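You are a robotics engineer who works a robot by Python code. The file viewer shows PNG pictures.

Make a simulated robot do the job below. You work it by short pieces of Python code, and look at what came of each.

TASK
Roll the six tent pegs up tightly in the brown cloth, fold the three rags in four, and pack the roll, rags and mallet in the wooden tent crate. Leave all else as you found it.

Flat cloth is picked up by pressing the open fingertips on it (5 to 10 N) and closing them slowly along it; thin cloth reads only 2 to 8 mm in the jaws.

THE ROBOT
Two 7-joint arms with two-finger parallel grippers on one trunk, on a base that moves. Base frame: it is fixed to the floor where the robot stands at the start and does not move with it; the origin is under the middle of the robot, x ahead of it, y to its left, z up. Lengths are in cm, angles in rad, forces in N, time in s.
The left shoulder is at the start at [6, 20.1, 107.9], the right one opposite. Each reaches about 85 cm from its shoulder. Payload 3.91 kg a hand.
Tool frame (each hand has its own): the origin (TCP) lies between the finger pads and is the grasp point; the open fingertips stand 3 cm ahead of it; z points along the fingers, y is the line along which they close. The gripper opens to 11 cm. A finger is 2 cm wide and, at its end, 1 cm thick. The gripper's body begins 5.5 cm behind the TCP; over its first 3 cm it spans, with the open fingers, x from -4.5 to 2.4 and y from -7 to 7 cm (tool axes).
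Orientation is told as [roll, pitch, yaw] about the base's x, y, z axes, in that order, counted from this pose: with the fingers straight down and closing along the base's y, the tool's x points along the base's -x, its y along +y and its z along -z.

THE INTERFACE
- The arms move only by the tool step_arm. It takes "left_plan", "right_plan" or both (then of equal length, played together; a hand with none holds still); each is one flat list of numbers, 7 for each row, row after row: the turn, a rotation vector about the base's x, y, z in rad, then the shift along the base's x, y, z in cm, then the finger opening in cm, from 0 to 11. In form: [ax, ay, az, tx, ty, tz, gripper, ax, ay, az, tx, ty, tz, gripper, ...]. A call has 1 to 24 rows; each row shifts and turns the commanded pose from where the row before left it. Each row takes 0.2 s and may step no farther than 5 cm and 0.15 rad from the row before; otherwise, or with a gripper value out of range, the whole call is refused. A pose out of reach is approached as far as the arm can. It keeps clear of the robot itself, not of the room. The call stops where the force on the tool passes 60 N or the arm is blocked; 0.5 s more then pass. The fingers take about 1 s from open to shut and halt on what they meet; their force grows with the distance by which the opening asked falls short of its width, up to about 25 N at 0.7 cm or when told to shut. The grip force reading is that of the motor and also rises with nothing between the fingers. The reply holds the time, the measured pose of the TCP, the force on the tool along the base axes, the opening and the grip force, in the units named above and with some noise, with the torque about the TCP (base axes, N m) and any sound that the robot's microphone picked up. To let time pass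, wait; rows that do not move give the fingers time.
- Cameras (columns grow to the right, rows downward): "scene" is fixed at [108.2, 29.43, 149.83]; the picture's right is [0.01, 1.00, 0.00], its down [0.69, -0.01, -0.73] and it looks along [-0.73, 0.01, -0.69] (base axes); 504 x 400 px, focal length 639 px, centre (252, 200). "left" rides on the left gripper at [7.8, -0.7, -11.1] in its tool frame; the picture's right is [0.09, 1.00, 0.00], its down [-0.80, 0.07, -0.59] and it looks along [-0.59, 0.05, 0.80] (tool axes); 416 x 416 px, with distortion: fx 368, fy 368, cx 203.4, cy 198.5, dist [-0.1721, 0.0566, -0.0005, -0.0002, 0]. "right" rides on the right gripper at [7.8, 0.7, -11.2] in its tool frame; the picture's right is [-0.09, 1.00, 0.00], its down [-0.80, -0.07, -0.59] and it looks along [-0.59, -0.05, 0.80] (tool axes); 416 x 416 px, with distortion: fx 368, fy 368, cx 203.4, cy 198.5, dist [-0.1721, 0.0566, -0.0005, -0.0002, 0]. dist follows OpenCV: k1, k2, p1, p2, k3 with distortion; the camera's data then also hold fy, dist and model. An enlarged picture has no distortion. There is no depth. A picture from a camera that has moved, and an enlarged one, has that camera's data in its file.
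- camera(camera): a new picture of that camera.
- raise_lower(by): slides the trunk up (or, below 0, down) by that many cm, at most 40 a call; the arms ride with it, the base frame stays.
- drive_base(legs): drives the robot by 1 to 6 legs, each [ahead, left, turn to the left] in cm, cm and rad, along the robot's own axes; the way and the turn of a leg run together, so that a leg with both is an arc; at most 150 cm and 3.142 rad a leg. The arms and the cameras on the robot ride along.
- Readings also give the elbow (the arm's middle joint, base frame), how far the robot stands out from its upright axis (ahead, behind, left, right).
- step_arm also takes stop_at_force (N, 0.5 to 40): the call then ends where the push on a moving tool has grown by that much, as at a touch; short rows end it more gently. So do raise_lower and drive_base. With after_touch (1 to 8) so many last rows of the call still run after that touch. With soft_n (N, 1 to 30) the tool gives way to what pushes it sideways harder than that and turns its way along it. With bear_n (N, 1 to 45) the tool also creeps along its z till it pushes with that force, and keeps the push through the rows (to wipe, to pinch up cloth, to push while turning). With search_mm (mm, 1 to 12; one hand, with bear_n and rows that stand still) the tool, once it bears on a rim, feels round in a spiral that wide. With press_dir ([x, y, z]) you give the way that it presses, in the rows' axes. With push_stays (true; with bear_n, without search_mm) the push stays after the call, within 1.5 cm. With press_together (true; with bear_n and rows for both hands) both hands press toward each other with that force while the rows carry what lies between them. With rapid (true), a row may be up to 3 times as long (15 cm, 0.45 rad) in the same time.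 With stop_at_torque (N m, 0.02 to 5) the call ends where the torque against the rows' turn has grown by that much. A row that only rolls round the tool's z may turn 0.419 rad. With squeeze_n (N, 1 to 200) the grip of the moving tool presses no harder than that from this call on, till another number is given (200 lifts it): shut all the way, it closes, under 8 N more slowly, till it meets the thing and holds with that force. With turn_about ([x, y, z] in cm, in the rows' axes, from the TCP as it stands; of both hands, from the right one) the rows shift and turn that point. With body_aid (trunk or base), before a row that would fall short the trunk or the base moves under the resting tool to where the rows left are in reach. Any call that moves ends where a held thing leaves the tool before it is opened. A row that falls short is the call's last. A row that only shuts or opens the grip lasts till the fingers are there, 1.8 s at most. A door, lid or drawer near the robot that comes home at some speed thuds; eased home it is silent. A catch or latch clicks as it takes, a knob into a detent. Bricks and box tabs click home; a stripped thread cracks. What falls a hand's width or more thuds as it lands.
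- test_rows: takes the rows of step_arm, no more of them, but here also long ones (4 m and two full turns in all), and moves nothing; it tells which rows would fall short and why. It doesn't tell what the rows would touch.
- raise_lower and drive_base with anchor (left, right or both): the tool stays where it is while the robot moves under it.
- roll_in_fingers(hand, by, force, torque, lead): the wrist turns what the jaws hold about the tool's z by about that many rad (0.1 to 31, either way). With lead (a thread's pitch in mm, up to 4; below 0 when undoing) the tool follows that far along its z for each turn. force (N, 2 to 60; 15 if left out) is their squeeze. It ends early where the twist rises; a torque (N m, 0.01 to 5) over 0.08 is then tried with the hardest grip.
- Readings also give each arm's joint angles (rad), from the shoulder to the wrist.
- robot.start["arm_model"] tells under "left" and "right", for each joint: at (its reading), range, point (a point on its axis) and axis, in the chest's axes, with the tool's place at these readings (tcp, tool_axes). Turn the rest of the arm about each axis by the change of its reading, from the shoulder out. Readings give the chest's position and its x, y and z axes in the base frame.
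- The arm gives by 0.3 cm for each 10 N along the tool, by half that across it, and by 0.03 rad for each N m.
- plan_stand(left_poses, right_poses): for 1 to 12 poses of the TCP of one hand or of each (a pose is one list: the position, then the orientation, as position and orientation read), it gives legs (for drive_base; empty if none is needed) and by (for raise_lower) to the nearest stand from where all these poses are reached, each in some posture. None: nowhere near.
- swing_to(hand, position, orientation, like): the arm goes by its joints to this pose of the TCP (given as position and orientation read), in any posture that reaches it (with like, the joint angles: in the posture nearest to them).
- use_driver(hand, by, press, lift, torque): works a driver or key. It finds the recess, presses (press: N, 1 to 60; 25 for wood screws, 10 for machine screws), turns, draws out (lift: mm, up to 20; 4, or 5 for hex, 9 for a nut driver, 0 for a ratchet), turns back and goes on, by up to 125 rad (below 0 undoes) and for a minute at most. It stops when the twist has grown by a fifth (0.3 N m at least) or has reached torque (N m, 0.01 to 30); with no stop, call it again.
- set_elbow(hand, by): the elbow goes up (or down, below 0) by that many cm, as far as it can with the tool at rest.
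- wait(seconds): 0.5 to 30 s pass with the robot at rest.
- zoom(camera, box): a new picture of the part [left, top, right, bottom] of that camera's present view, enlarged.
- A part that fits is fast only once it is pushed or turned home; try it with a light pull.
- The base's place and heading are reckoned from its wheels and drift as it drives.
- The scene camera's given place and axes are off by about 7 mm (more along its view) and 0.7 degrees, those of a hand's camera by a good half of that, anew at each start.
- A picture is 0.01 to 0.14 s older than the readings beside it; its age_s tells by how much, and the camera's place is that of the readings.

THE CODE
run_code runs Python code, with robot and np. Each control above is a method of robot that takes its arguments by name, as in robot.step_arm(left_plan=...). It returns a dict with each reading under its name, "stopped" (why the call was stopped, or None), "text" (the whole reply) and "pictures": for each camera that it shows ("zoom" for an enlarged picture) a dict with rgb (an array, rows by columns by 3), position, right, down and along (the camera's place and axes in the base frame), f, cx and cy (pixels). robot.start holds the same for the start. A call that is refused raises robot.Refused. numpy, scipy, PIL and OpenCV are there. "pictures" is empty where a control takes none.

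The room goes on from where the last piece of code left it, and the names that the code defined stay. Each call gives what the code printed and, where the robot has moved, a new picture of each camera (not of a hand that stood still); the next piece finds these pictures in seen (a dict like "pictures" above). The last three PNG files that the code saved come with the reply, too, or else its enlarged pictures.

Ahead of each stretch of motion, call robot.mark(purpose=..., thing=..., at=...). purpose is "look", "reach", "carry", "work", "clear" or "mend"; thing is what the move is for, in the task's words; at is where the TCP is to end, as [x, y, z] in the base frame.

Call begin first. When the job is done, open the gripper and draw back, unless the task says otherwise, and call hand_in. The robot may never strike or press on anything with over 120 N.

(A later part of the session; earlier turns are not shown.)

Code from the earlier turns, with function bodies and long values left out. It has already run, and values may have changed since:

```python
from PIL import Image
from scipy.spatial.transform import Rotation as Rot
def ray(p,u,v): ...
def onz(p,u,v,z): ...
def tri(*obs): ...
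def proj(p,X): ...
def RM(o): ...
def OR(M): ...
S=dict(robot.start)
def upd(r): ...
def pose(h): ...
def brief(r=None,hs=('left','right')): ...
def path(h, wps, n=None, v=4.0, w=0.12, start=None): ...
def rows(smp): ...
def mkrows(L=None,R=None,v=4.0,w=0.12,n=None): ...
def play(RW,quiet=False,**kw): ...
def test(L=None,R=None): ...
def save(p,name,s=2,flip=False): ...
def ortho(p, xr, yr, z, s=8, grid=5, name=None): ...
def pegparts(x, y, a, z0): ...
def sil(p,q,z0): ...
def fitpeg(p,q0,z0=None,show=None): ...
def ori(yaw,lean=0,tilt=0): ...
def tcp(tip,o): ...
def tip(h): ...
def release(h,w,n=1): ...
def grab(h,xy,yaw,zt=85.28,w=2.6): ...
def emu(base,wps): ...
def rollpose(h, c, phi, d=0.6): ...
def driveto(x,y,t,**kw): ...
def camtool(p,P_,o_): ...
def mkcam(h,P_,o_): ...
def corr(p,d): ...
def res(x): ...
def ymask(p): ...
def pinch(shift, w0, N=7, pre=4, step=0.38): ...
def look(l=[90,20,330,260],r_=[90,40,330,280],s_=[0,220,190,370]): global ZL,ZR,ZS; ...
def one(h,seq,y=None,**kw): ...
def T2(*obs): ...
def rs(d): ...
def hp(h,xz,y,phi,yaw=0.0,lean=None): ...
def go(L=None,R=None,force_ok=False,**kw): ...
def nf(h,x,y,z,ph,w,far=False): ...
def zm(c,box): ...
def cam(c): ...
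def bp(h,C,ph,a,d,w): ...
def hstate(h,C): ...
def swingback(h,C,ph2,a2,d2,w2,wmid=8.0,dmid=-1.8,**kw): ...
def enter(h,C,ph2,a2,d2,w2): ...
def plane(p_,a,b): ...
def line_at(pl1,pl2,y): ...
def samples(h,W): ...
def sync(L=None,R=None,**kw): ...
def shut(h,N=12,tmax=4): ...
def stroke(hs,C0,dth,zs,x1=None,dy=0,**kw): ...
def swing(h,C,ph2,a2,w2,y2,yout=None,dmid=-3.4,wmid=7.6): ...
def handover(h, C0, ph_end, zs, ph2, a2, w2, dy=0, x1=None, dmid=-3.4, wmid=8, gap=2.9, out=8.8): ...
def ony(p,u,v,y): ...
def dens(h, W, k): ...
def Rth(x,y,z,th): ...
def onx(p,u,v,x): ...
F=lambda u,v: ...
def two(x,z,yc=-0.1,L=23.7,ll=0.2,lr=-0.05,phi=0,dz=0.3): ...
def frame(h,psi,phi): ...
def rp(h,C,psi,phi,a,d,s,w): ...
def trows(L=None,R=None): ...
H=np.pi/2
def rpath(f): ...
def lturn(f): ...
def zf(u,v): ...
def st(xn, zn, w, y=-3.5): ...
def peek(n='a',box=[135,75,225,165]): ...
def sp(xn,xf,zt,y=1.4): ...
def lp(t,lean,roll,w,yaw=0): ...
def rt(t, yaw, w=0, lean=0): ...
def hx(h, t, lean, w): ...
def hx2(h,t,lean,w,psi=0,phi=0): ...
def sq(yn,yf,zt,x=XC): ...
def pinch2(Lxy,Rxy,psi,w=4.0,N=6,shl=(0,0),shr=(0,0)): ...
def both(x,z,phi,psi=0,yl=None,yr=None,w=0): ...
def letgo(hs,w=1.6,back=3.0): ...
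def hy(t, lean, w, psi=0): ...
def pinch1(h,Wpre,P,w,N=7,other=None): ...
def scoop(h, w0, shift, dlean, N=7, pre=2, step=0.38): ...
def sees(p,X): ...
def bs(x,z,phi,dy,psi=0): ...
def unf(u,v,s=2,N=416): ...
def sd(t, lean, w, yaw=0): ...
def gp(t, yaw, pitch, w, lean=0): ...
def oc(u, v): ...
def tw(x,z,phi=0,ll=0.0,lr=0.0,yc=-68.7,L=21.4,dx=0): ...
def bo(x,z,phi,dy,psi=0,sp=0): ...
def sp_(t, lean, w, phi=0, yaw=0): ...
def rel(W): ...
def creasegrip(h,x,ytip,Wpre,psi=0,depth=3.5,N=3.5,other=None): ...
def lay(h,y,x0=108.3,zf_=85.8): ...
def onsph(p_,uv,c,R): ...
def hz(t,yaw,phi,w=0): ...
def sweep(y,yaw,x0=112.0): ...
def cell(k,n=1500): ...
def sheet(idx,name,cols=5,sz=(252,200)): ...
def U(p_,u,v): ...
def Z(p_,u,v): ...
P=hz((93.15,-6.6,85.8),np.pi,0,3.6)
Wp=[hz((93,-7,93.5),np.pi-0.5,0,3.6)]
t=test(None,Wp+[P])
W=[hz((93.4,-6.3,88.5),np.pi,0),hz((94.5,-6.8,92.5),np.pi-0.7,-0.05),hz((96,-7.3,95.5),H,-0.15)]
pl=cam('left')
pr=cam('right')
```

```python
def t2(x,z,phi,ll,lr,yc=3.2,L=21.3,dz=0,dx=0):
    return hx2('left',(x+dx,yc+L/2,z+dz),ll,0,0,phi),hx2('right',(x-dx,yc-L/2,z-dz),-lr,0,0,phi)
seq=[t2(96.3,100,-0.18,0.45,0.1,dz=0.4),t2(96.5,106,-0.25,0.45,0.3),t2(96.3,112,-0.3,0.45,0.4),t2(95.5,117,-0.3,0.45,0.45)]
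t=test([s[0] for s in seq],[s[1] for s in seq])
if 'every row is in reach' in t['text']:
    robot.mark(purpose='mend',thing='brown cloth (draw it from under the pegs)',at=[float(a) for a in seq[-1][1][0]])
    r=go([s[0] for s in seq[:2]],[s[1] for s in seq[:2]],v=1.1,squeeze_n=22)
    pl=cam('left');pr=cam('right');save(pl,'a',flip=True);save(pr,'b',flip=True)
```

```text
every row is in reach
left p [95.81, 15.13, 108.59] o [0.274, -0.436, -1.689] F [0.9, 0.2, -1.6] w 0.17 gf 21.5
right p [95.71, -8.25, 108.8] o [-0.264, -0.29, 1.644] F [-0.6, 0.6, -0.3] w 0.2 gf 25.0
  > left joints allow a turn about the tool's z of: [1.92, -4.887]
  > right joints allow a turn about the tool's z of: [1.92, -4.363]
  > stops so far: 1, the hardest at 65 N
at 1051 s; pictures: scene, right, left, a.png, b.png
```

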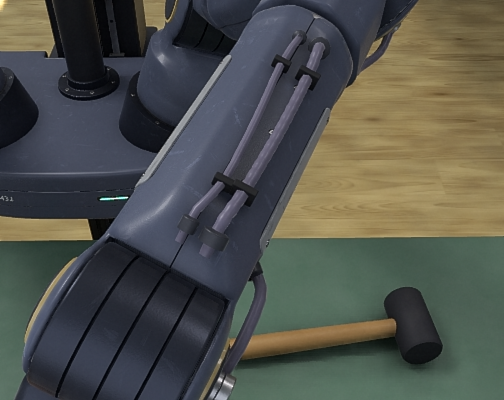

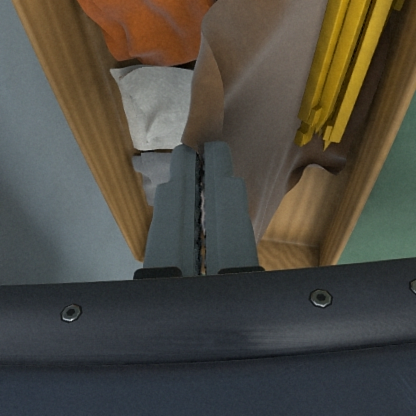

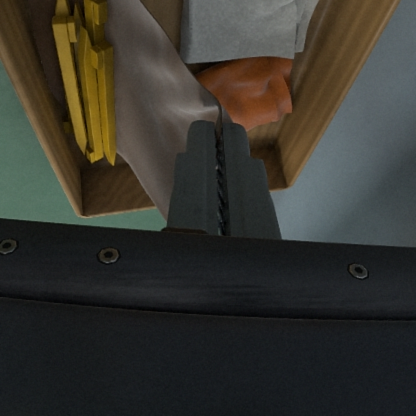

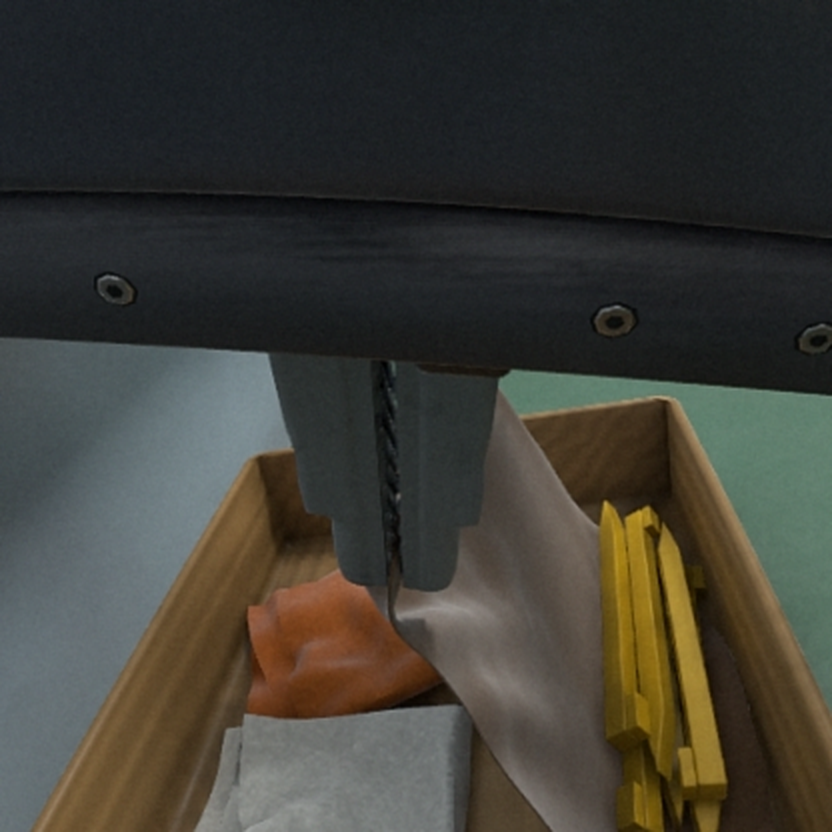

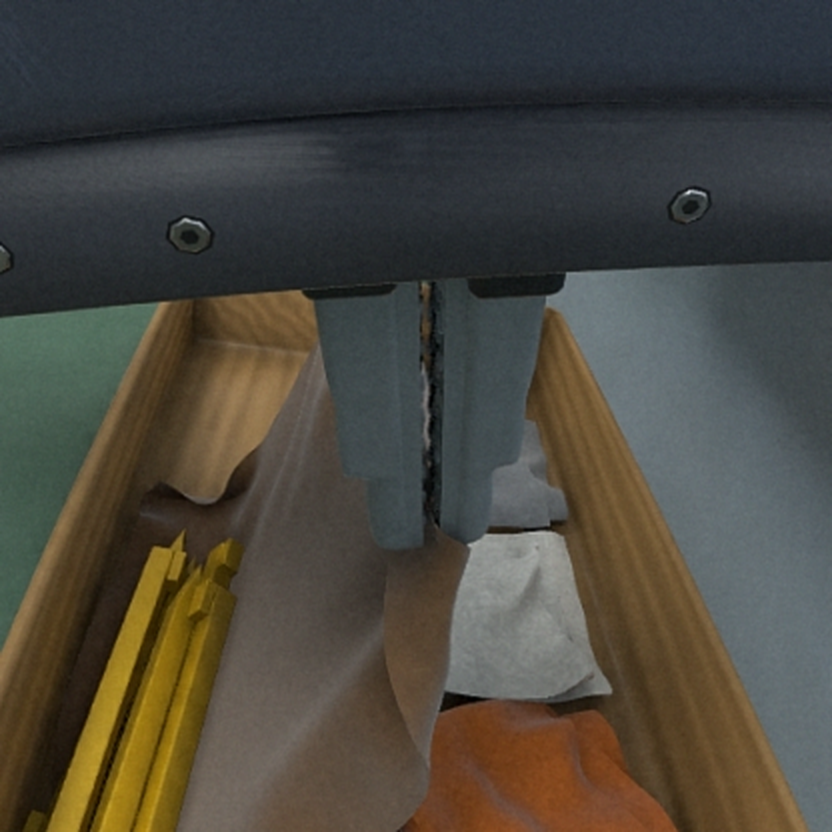

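```python
zl=zm('left',[0,0,200,200]);zr=zm('right',[250,0,416,190])
def br(p_,name,flip=True,g=0.7,top=170):
    a=255*np.clip(p_['rgb'].astype(float)/top,0,1)**g
    im=Image.fromarray(a.astype('u1')).resize((832,832),Image.LANCZOS)
    (im.rotate(180) if flip else im).save(name+'.png')
br(zl,'a');br(zr,'b')
a=ortho(zl,(82,100),(-14,20),87.8,s=26,grid=2);b=ortho(zr,(82,100),(-14,20),87.8,s=26,grid=2)
im=Image.new('RGB',(a.size[0],a.size[1]*2));im.paste(a,(0,0));im.paste(b,(0,a.size[1]));im.save('c.png')
```

```text
at 1051 s; pictures: a.png, b.png, c.png
```

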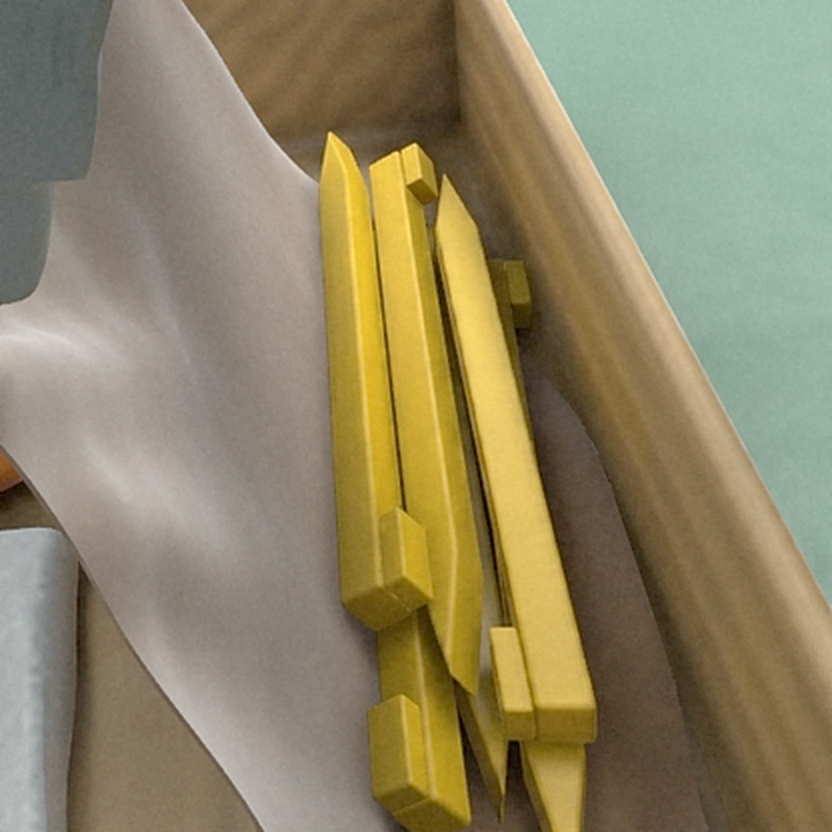

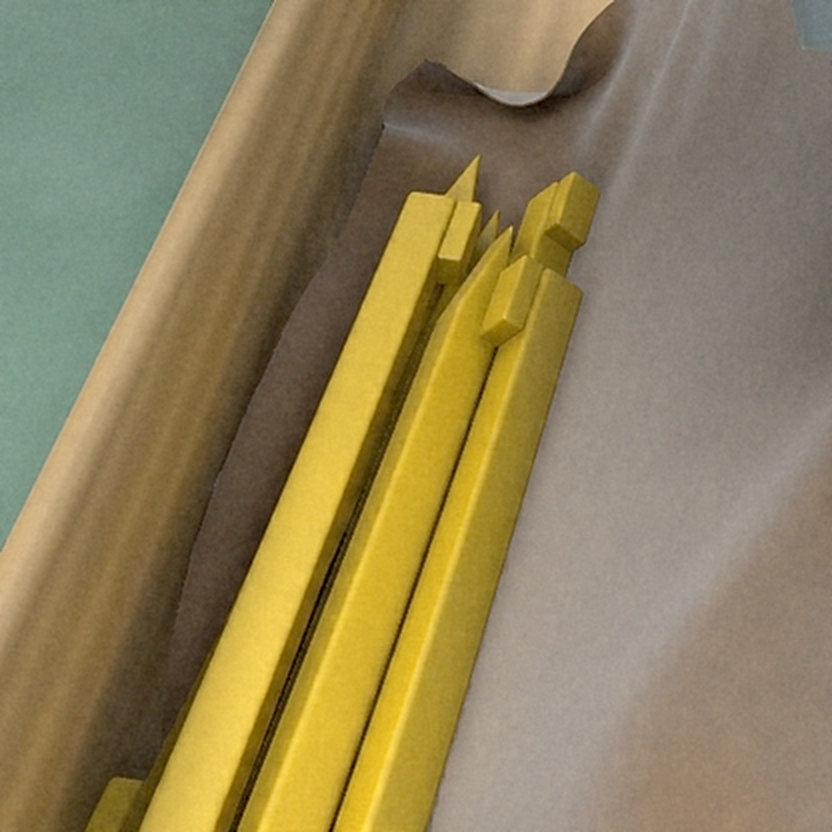

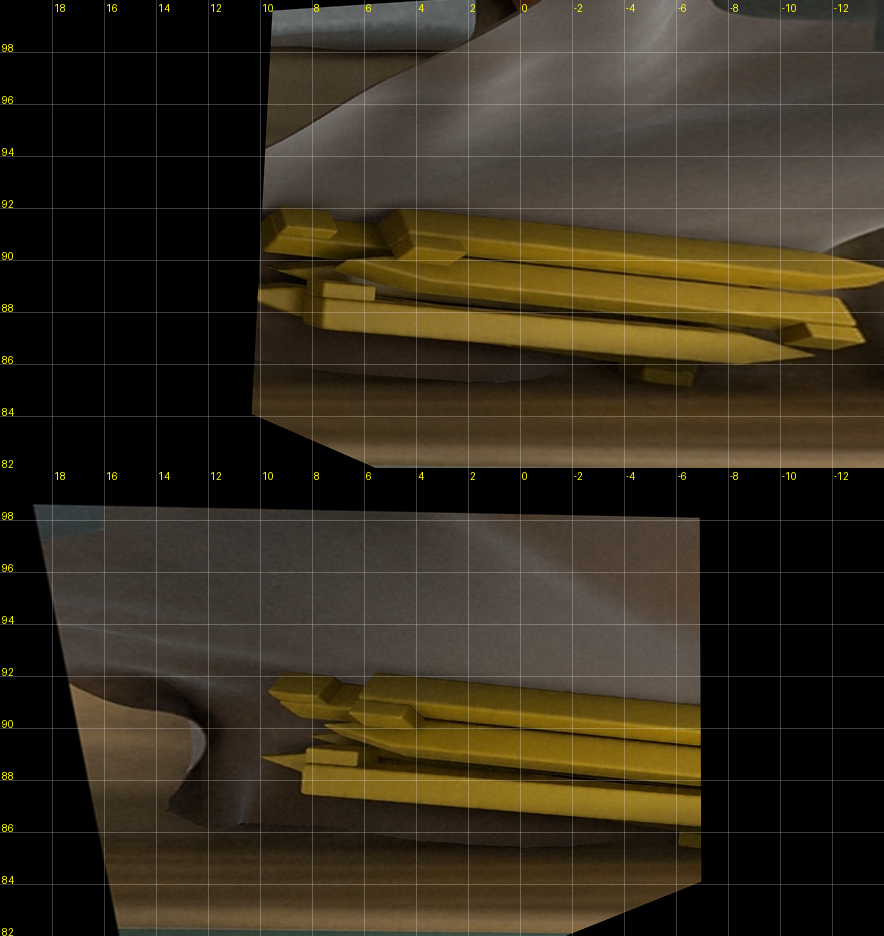

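```python
pl=cam('left'); pr=cam('right'); ps=cam('scene')
print(tip('left'),tip('right'))
br(pl,'a.png'); br(pr,'b.png'); save(ps,'c.png')
```

```text
[ 96.472  13.823 105.972] [ 96.43   -7.367 106.025]
at 1051 s; pictures: a.png.png, b.png.png, c.png.png
```

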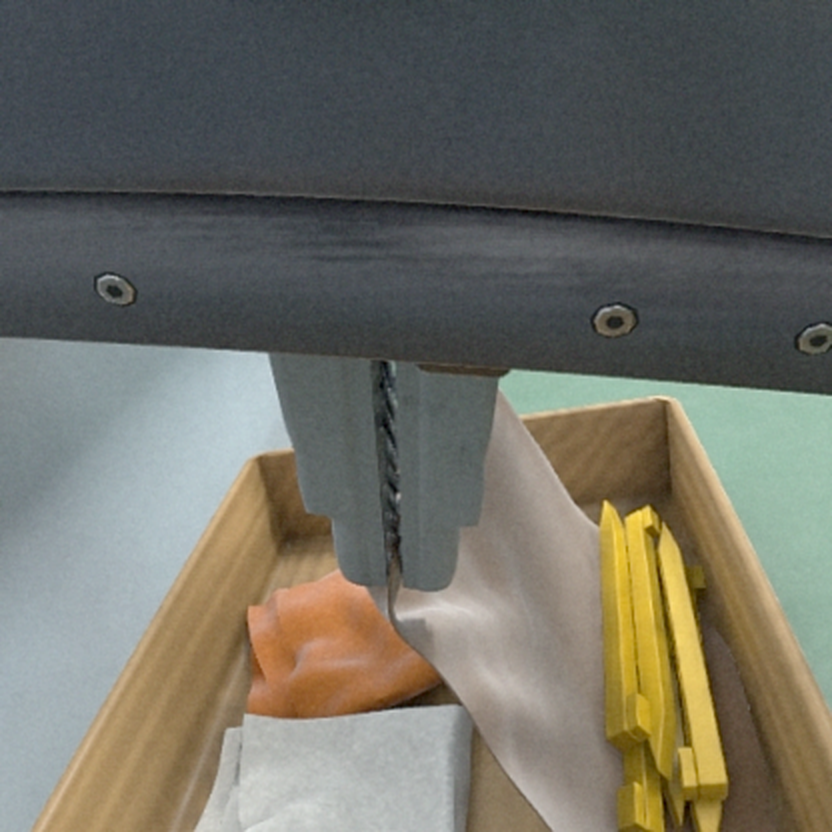

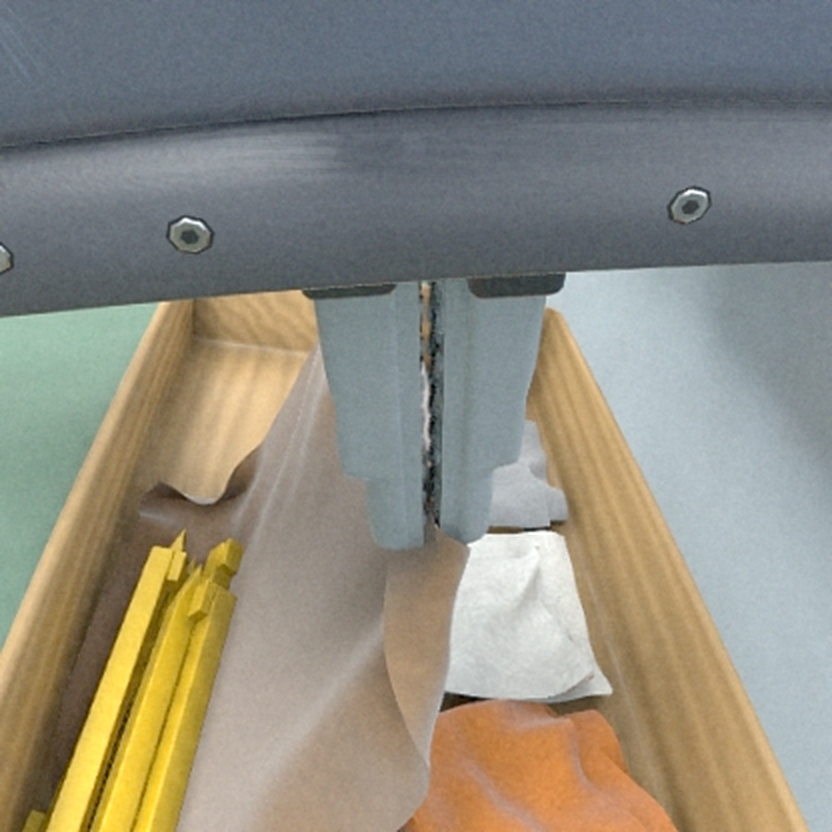

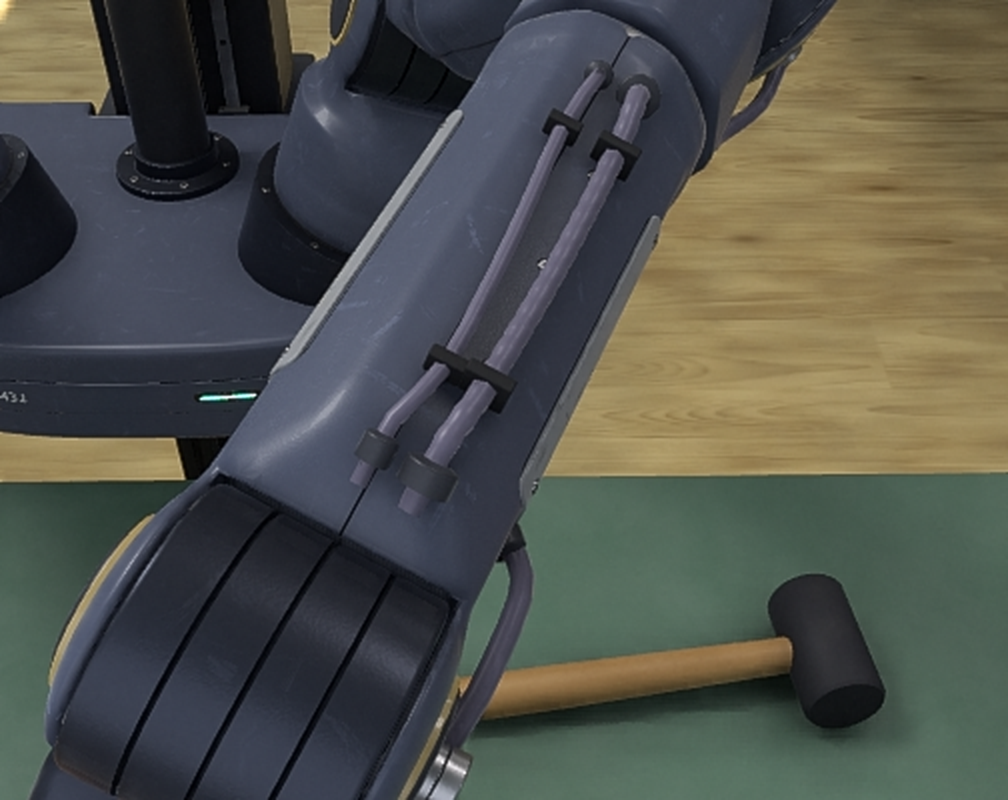

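```python
for end in [(111,97.5,-0.9,.25,.2),(110,98.5,-0.85,.3,.25),(109,99,-0.8,.3,.3)]:
    sq=[t2(101,104.3,-0.45,.42,.3),t2(105.5,101.3,-0.68,.35,.28),t2(*end)]
    t=test([s[0] for s in sq],[s[1] for s in sq]); print(end,t['text'][:400])
a=ortho(pl,(84,102),(-16,22),87.2,s=22,grid=2); b=ortho(pr,(84,102),(-16,22),87.2,s=22,grid=2)
im=Image.new('RGB',(a.size[0],a.size[1]*2)); im.paste(a,(0,0)); im.paste(b,(0,a.size[1])); im.save('o.png')
```

```text
every row is in reach
(111, 97.5, -0.9, 0.25, 0.2) every row is in reach
every row is in reach
(110, 98.5, -0.85, 0.3, 0.25) every row is in reach
every row is in reach
(109, 99, -0.8, 0.3, 0.3) every row is in reach
at 1051 s; pictures: scene, o.png
```

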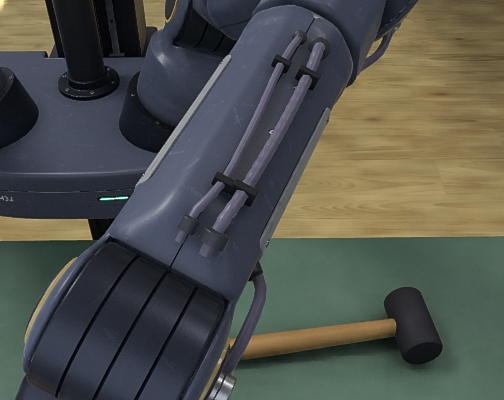

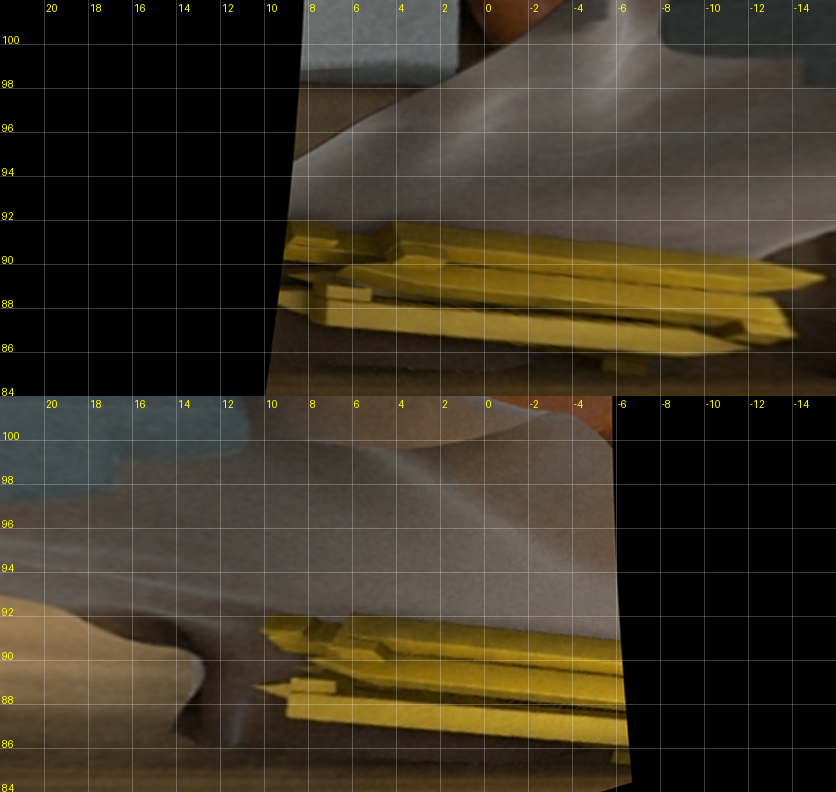

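```python
sq=[t2(101,103.6,-0.45,.42,.3),t2(105,100.6,-0.68,.35,.28),t2(107.7,98.3,-0.85,.3,.25)]
e=t2(112,98,-0.95,.25,.2)
t=test([s[0] for s in sq+[e]],[s[1] for s in sq+[e]])
if 'every row is in reach' in t['text']:
    robot.mark(purpose='mend',thing='brown cloth (draw the pegs off the crate wall)',at=[float(x) for x in e[0][0]])
    RW={h:dens(h,[s[i] for s in sq],3)+[] for i,h in enumerate(('left','right'))}
    # last leg, slow
    for i,h in enumerate(('left','right')):
        p0,o0,_=sq[-1][i];p1,o1,_=e[i]
        rv=(Rot.from_matrix(RM(o1))*Rot.from_matrix(RM(o0)).inv()).as_rotvec()
        RW[h]+=[list(rv/7)+list((p1-p0)/7)+[0]]*7
    r=play(RW)
    pl=cam('left'); pr=cam('right')
    br(pl,'a'); br(pr,'b')
```

```text
every row is in reach
left p [109.57, 14.58, 99.71] o [0.967, -0.14, -1.775] F [2.6, -0.7, -2.1] w 0.17 gf 21.0
right p [109.6, -8.07, 99.8] o [-0.962, -0.113, 1.737] F [-0.6, 0.7, 0.2] w 0.2 gf 24.9
  > left joints allow a turn about the tool's z of: [2.094, -5.585]
  > right joints allow a turn about the tool's z of: [2.618, -4.014]
  > stops so far: 1, the hardest at 65 N
at 1054 s; pictures: scene, right, left, a.png, b.png
```

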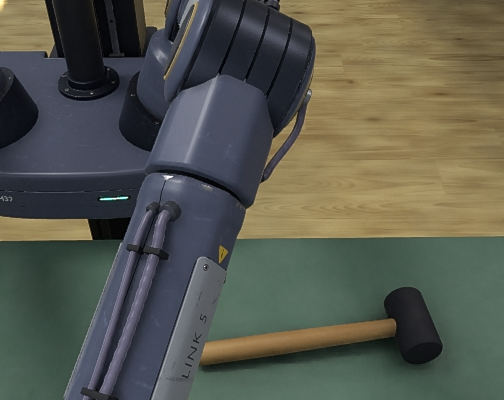

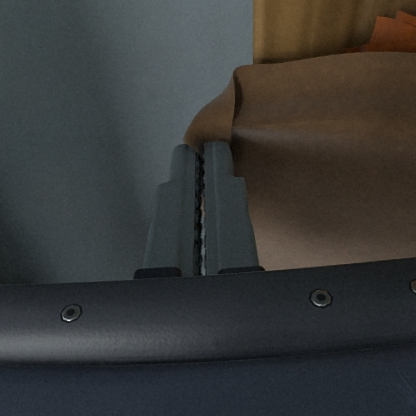

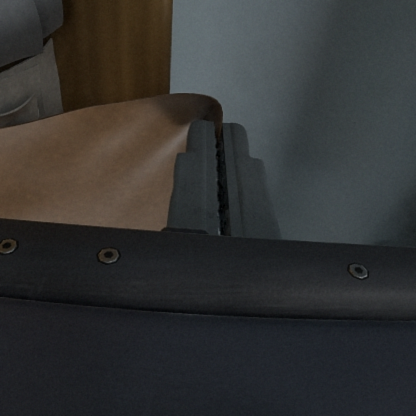

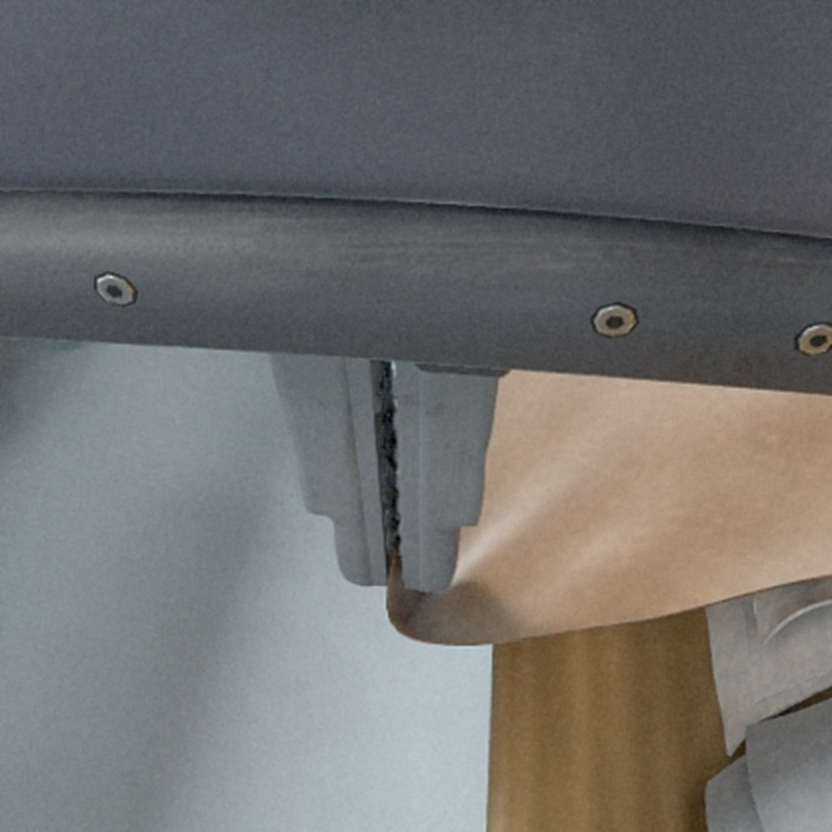

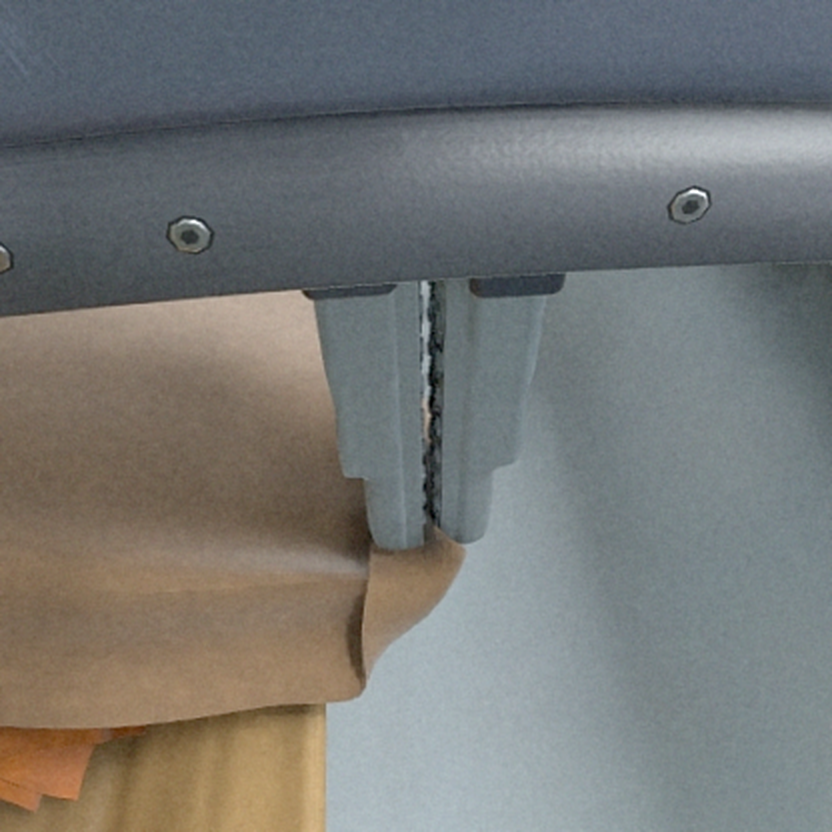

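```python
sq=[t2(107.3,101.8,-0.72,.32,.28),t2(103,104.6,-0.5,.4,.32),t2(99,107.5,-0.3,.45,.4)]
t=test([s[0] for s in sq],[s[1] for s in sq])
if 'every row is in reach' in t['text']:
    robot.mark(purpose='mend',thing='brown cloth (draw it out from under the pegs)',at=[float(x) for x in sq[-1][0][0]])
    r=play({h:dens(h,[s[i] for s in sq],3) for i,h in enumerate(('left','right'))})
    pl=cam('left'); pr=cam('right')
    br(pl,'a'); br(pr,'b')
    a=ortho(pl,(84,102),(-16,22),87.6,s=22,grid=2); b=ortho(pr,(84,102),(-16,22),87.6,s=22,grid=2)
    im=Image.new('RGB',(a.size[0],a.size[1]*2)); im.paste(a,(0,0)); im.paste(b,(0,a.size[1])); im.save('o.png')
```

```text
every row is in reach
left p [98.24, 15.16, 110.11] o [0.333, -0.433, -1.712] F [1.0, 0.2, -1.9] w 0.17 gf 20.7
right p [98.22, -8.61, 110.15] o [-0.325, -0.379, 1.695] F [-0.5, 0.4, -0.5] w 0.2 gf 25.3
  > left joints allow a turn about the tool's z of: [1.745, -4.712]
  > right joints allow a turn about the tool's z of: [1.92, -4.189]
  > stops so far: 1, the hardest at 65 N
at 1057 s; pictures: scene, right, left, a.png, b.png, o.png
```

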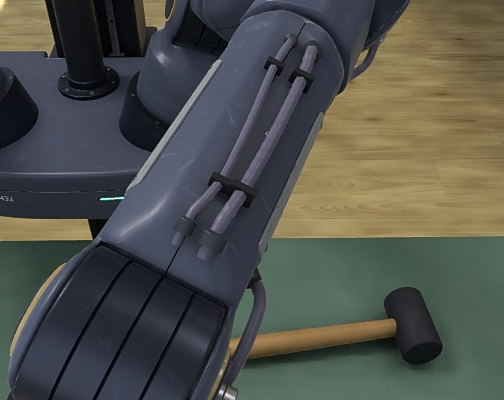

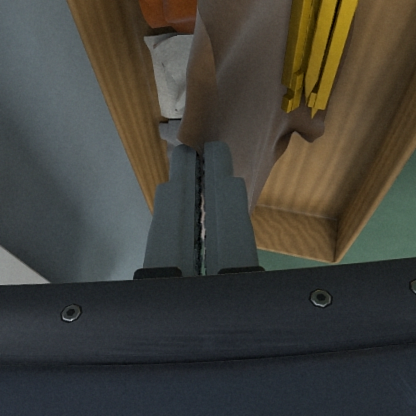

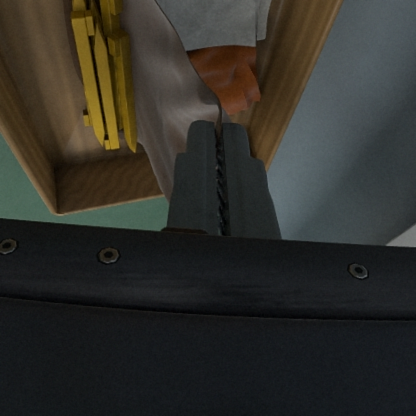

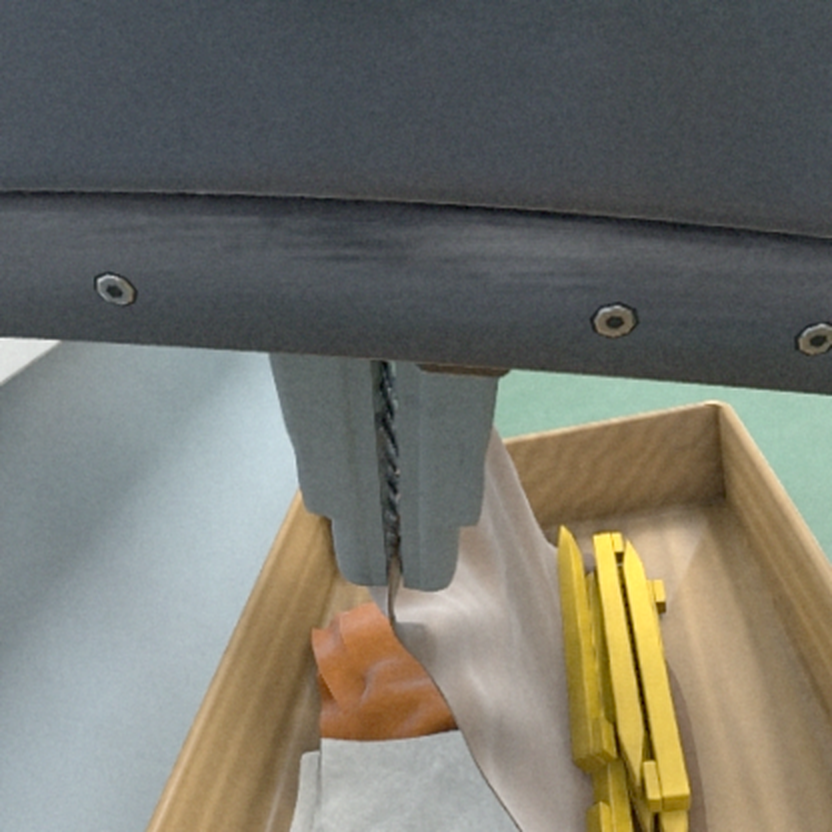

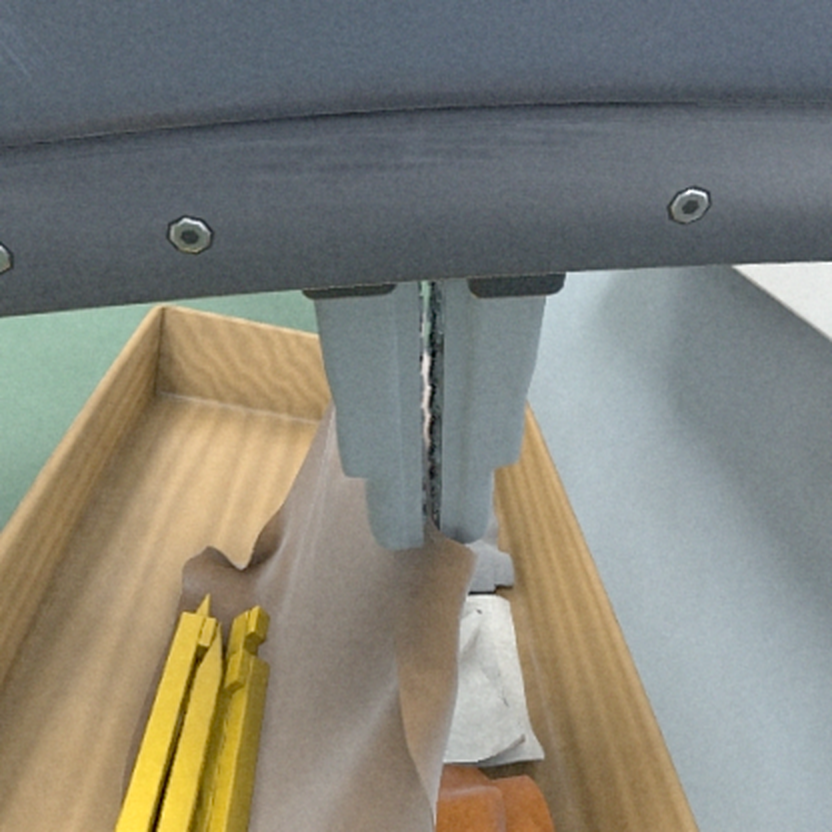

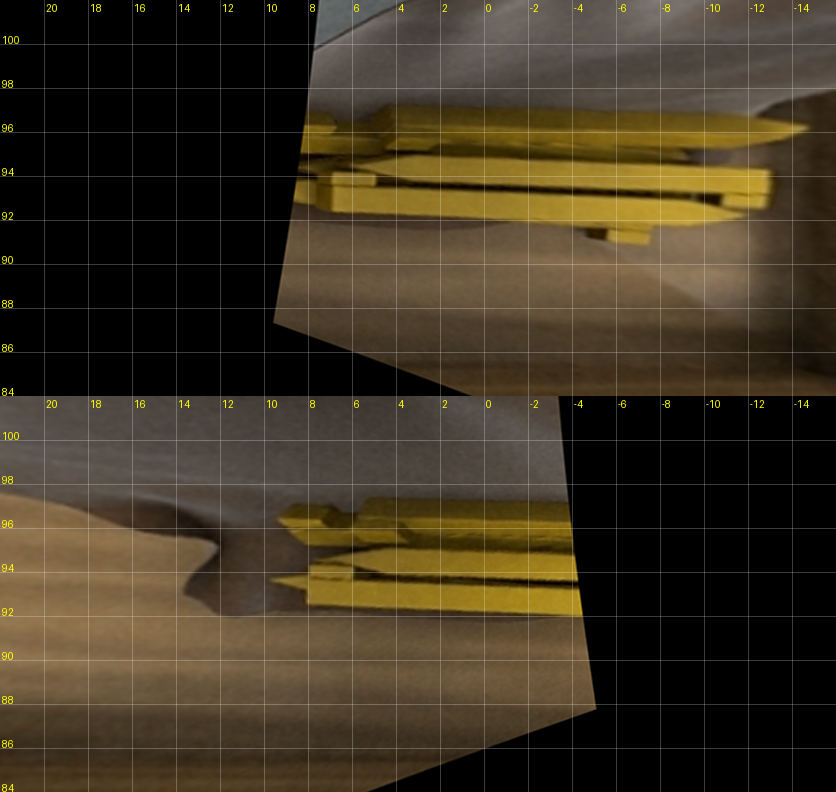

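```python
sq=[t2(99,110.5,-0.35,.45,.42),t2(98.7,113.5,-0.4,.45,.42),t2(98.3,116.5,-0.45,.45,.42)]
t=test([s[0] for s in sq],[s[1] for s in sq])
if 'every row is in reach' in t['text']:
    r=play({h:dens(h,[s[i] for s in sq],5) for i,h in enumerate(('left','right'))})
    pl=cam('left'); pr=cam('right')
    br(pl,'a'); br(pr,'b')
    a=ortho(pl,(84,102),(-16,22),87.2,s=22,grid=2); b=ortho(pr,(84,102),(-16,22),87.2,s=22,grid=2)
    im=Image.new('RGB',(a.size[0],a.size[1]*2)); im.paste(a,(0,0)); im.paste(b,(0,a.size[1])); im.save('o.png')
```

```text
every row is in reach
left p [97.1, 15.19, 118.98] o [0.489, -0.403, -1.775] F [1.5, 0.1, -1.6] w 0.17 gf 20.6
right p [97.1, -8.72, 118.96] o [-0.48, -0.379, 1.759] F [-0.2, 0.2, 0.2] w 0.2 gf 25.1
  > left joints allow a turn about the tool's z of: [1.745, -4.712]
  > right joints allow a turn about the tool's z of: [1.92, -4.189]
  > stops so far: 1, the hardest at 65 N
at 1062 s; pictures: scene, right, left, a.png, b.png, o.png
```

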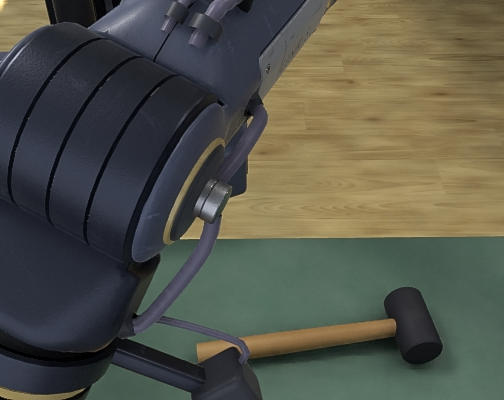

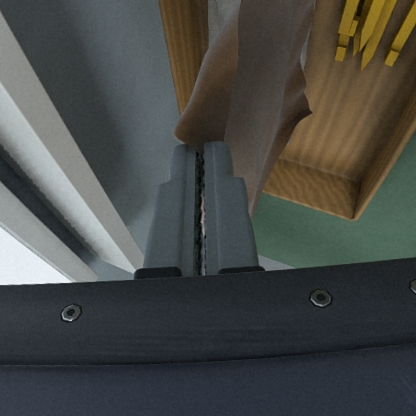

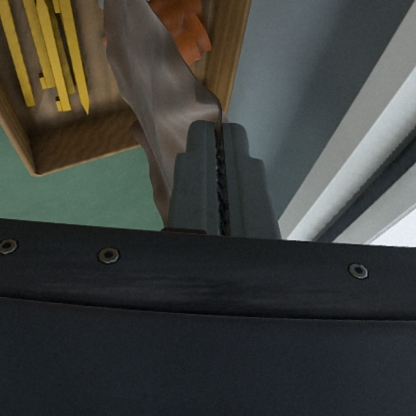

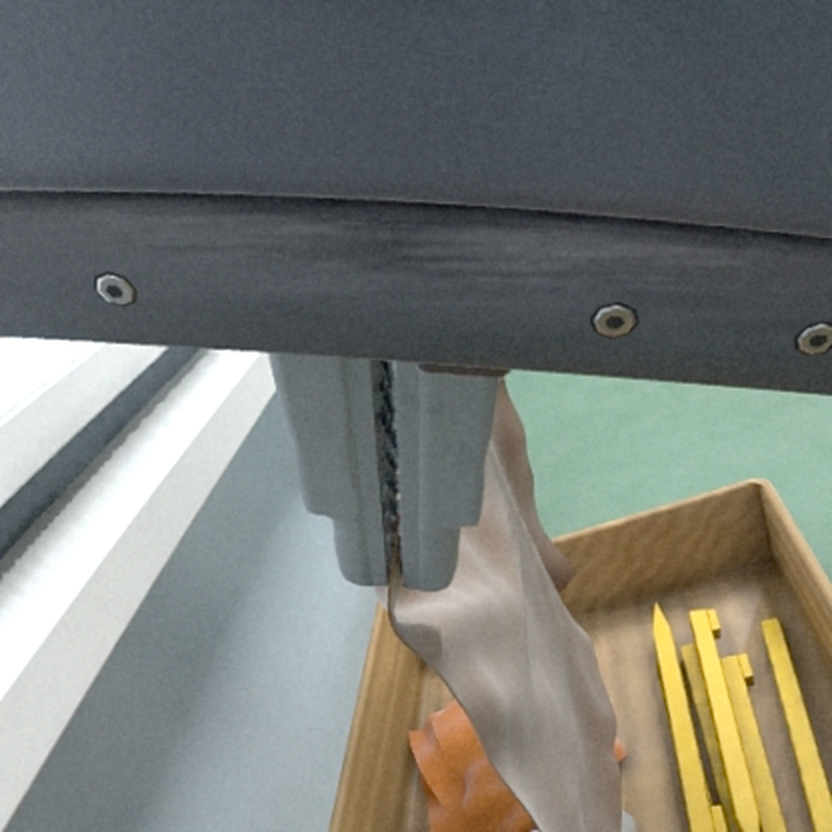

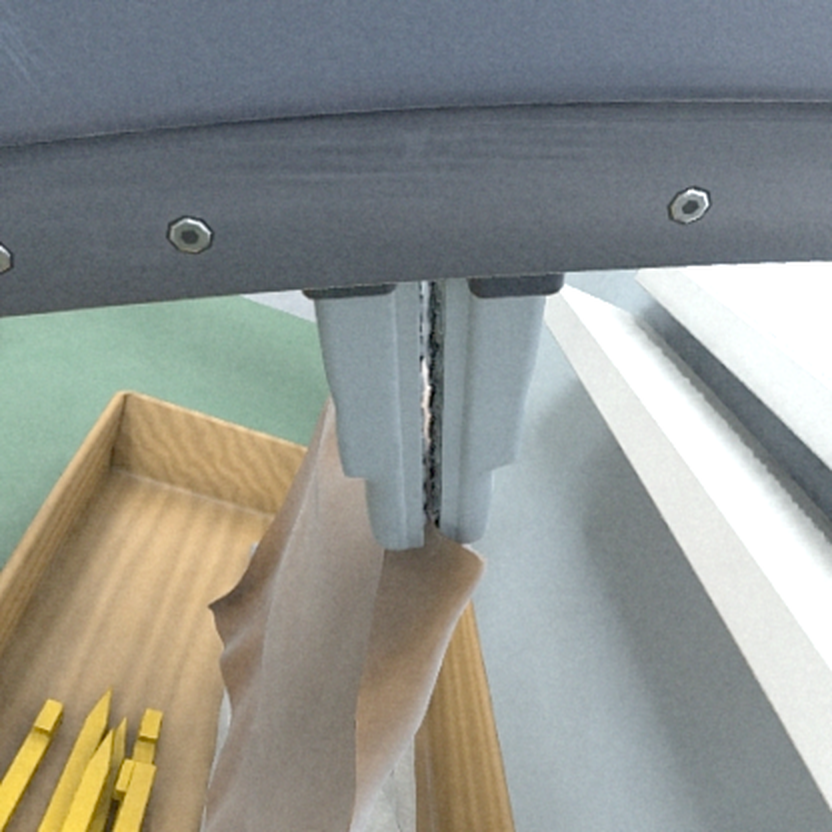

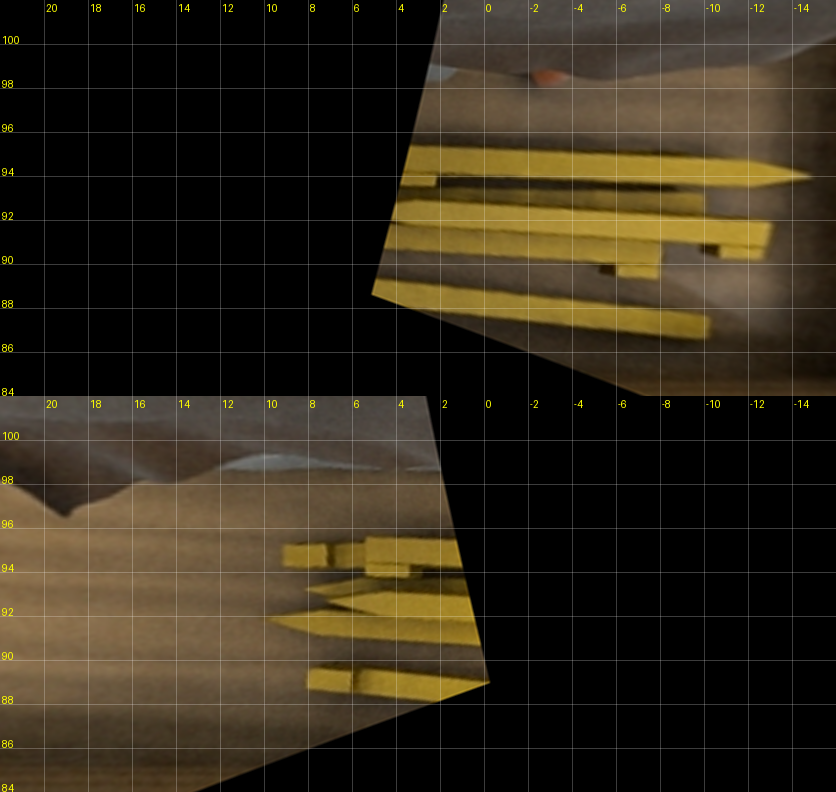

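```python
sq=[t2(95,120.5,-0.4,.4,.38,yc=3.4,L=22),t2(89,122,-0.3,.3,.3,yc=3.7,L=23),t2(84,120.5,-0.2,.2,.2,yc=4,L=24),t2(82,115.5,-0.15,.2,.2,yc=4,L=24)]
lay=[t2(81,112,-0.15,.15,.15,yc=4,L=24.5),t2(74.5,106.5,-0.15,.1,.1,yc=4,L=24.5),t2(67.5,100,-0.15,.05,.05,yc=4,L=24.5),t2(61,93.2,-0.15,0,0,yc=4,L=24.5),t2(57,88.3,-0.15,0,0,yc=4,L=24.5),t2(55.6,86,-0.15,0,0,yc=4,L=24.5)]
t=test([s[0] for s in sq+lay],[s[1] for s in sq+lay])
if 'every row is in reach' in t['text']:
    robot.mark(purpose='mend',thing='brown cloth (lay it flat on the table)',at=[float(x) for x in lay[-1][0][0]])
    r=go([s[0] for s in sq],[s[1] for s in sq],v=2.0)
    pl=cam('left'); pr=cam('right');ps=cam('scene')
    br(pl,'a'); br(pr,'b');save(ps,'c')
```

```text
every row is in reach
left p [81.51, 16.46, 118.43] o [0.157, -0.206, -1.609] F [0.9, -3.5, -0.4] w 0.17 gf 20.6
right p [81.51, -8.46, 118.37] o [-0.157, -0.197, 1.607] F [0.0, 3.8, -0.1] w 0.2 gf 24.7
  > left joints allow a turn about the tool's z of: [2.269, -4.363]
  > right joints allow a turn about the tool's z of: [2.094, -4.363]
  > stops so far: 1, the hardest at 65 N
at 1065 s; pictures: scene, right, left, a.png, b.png, c.png
```

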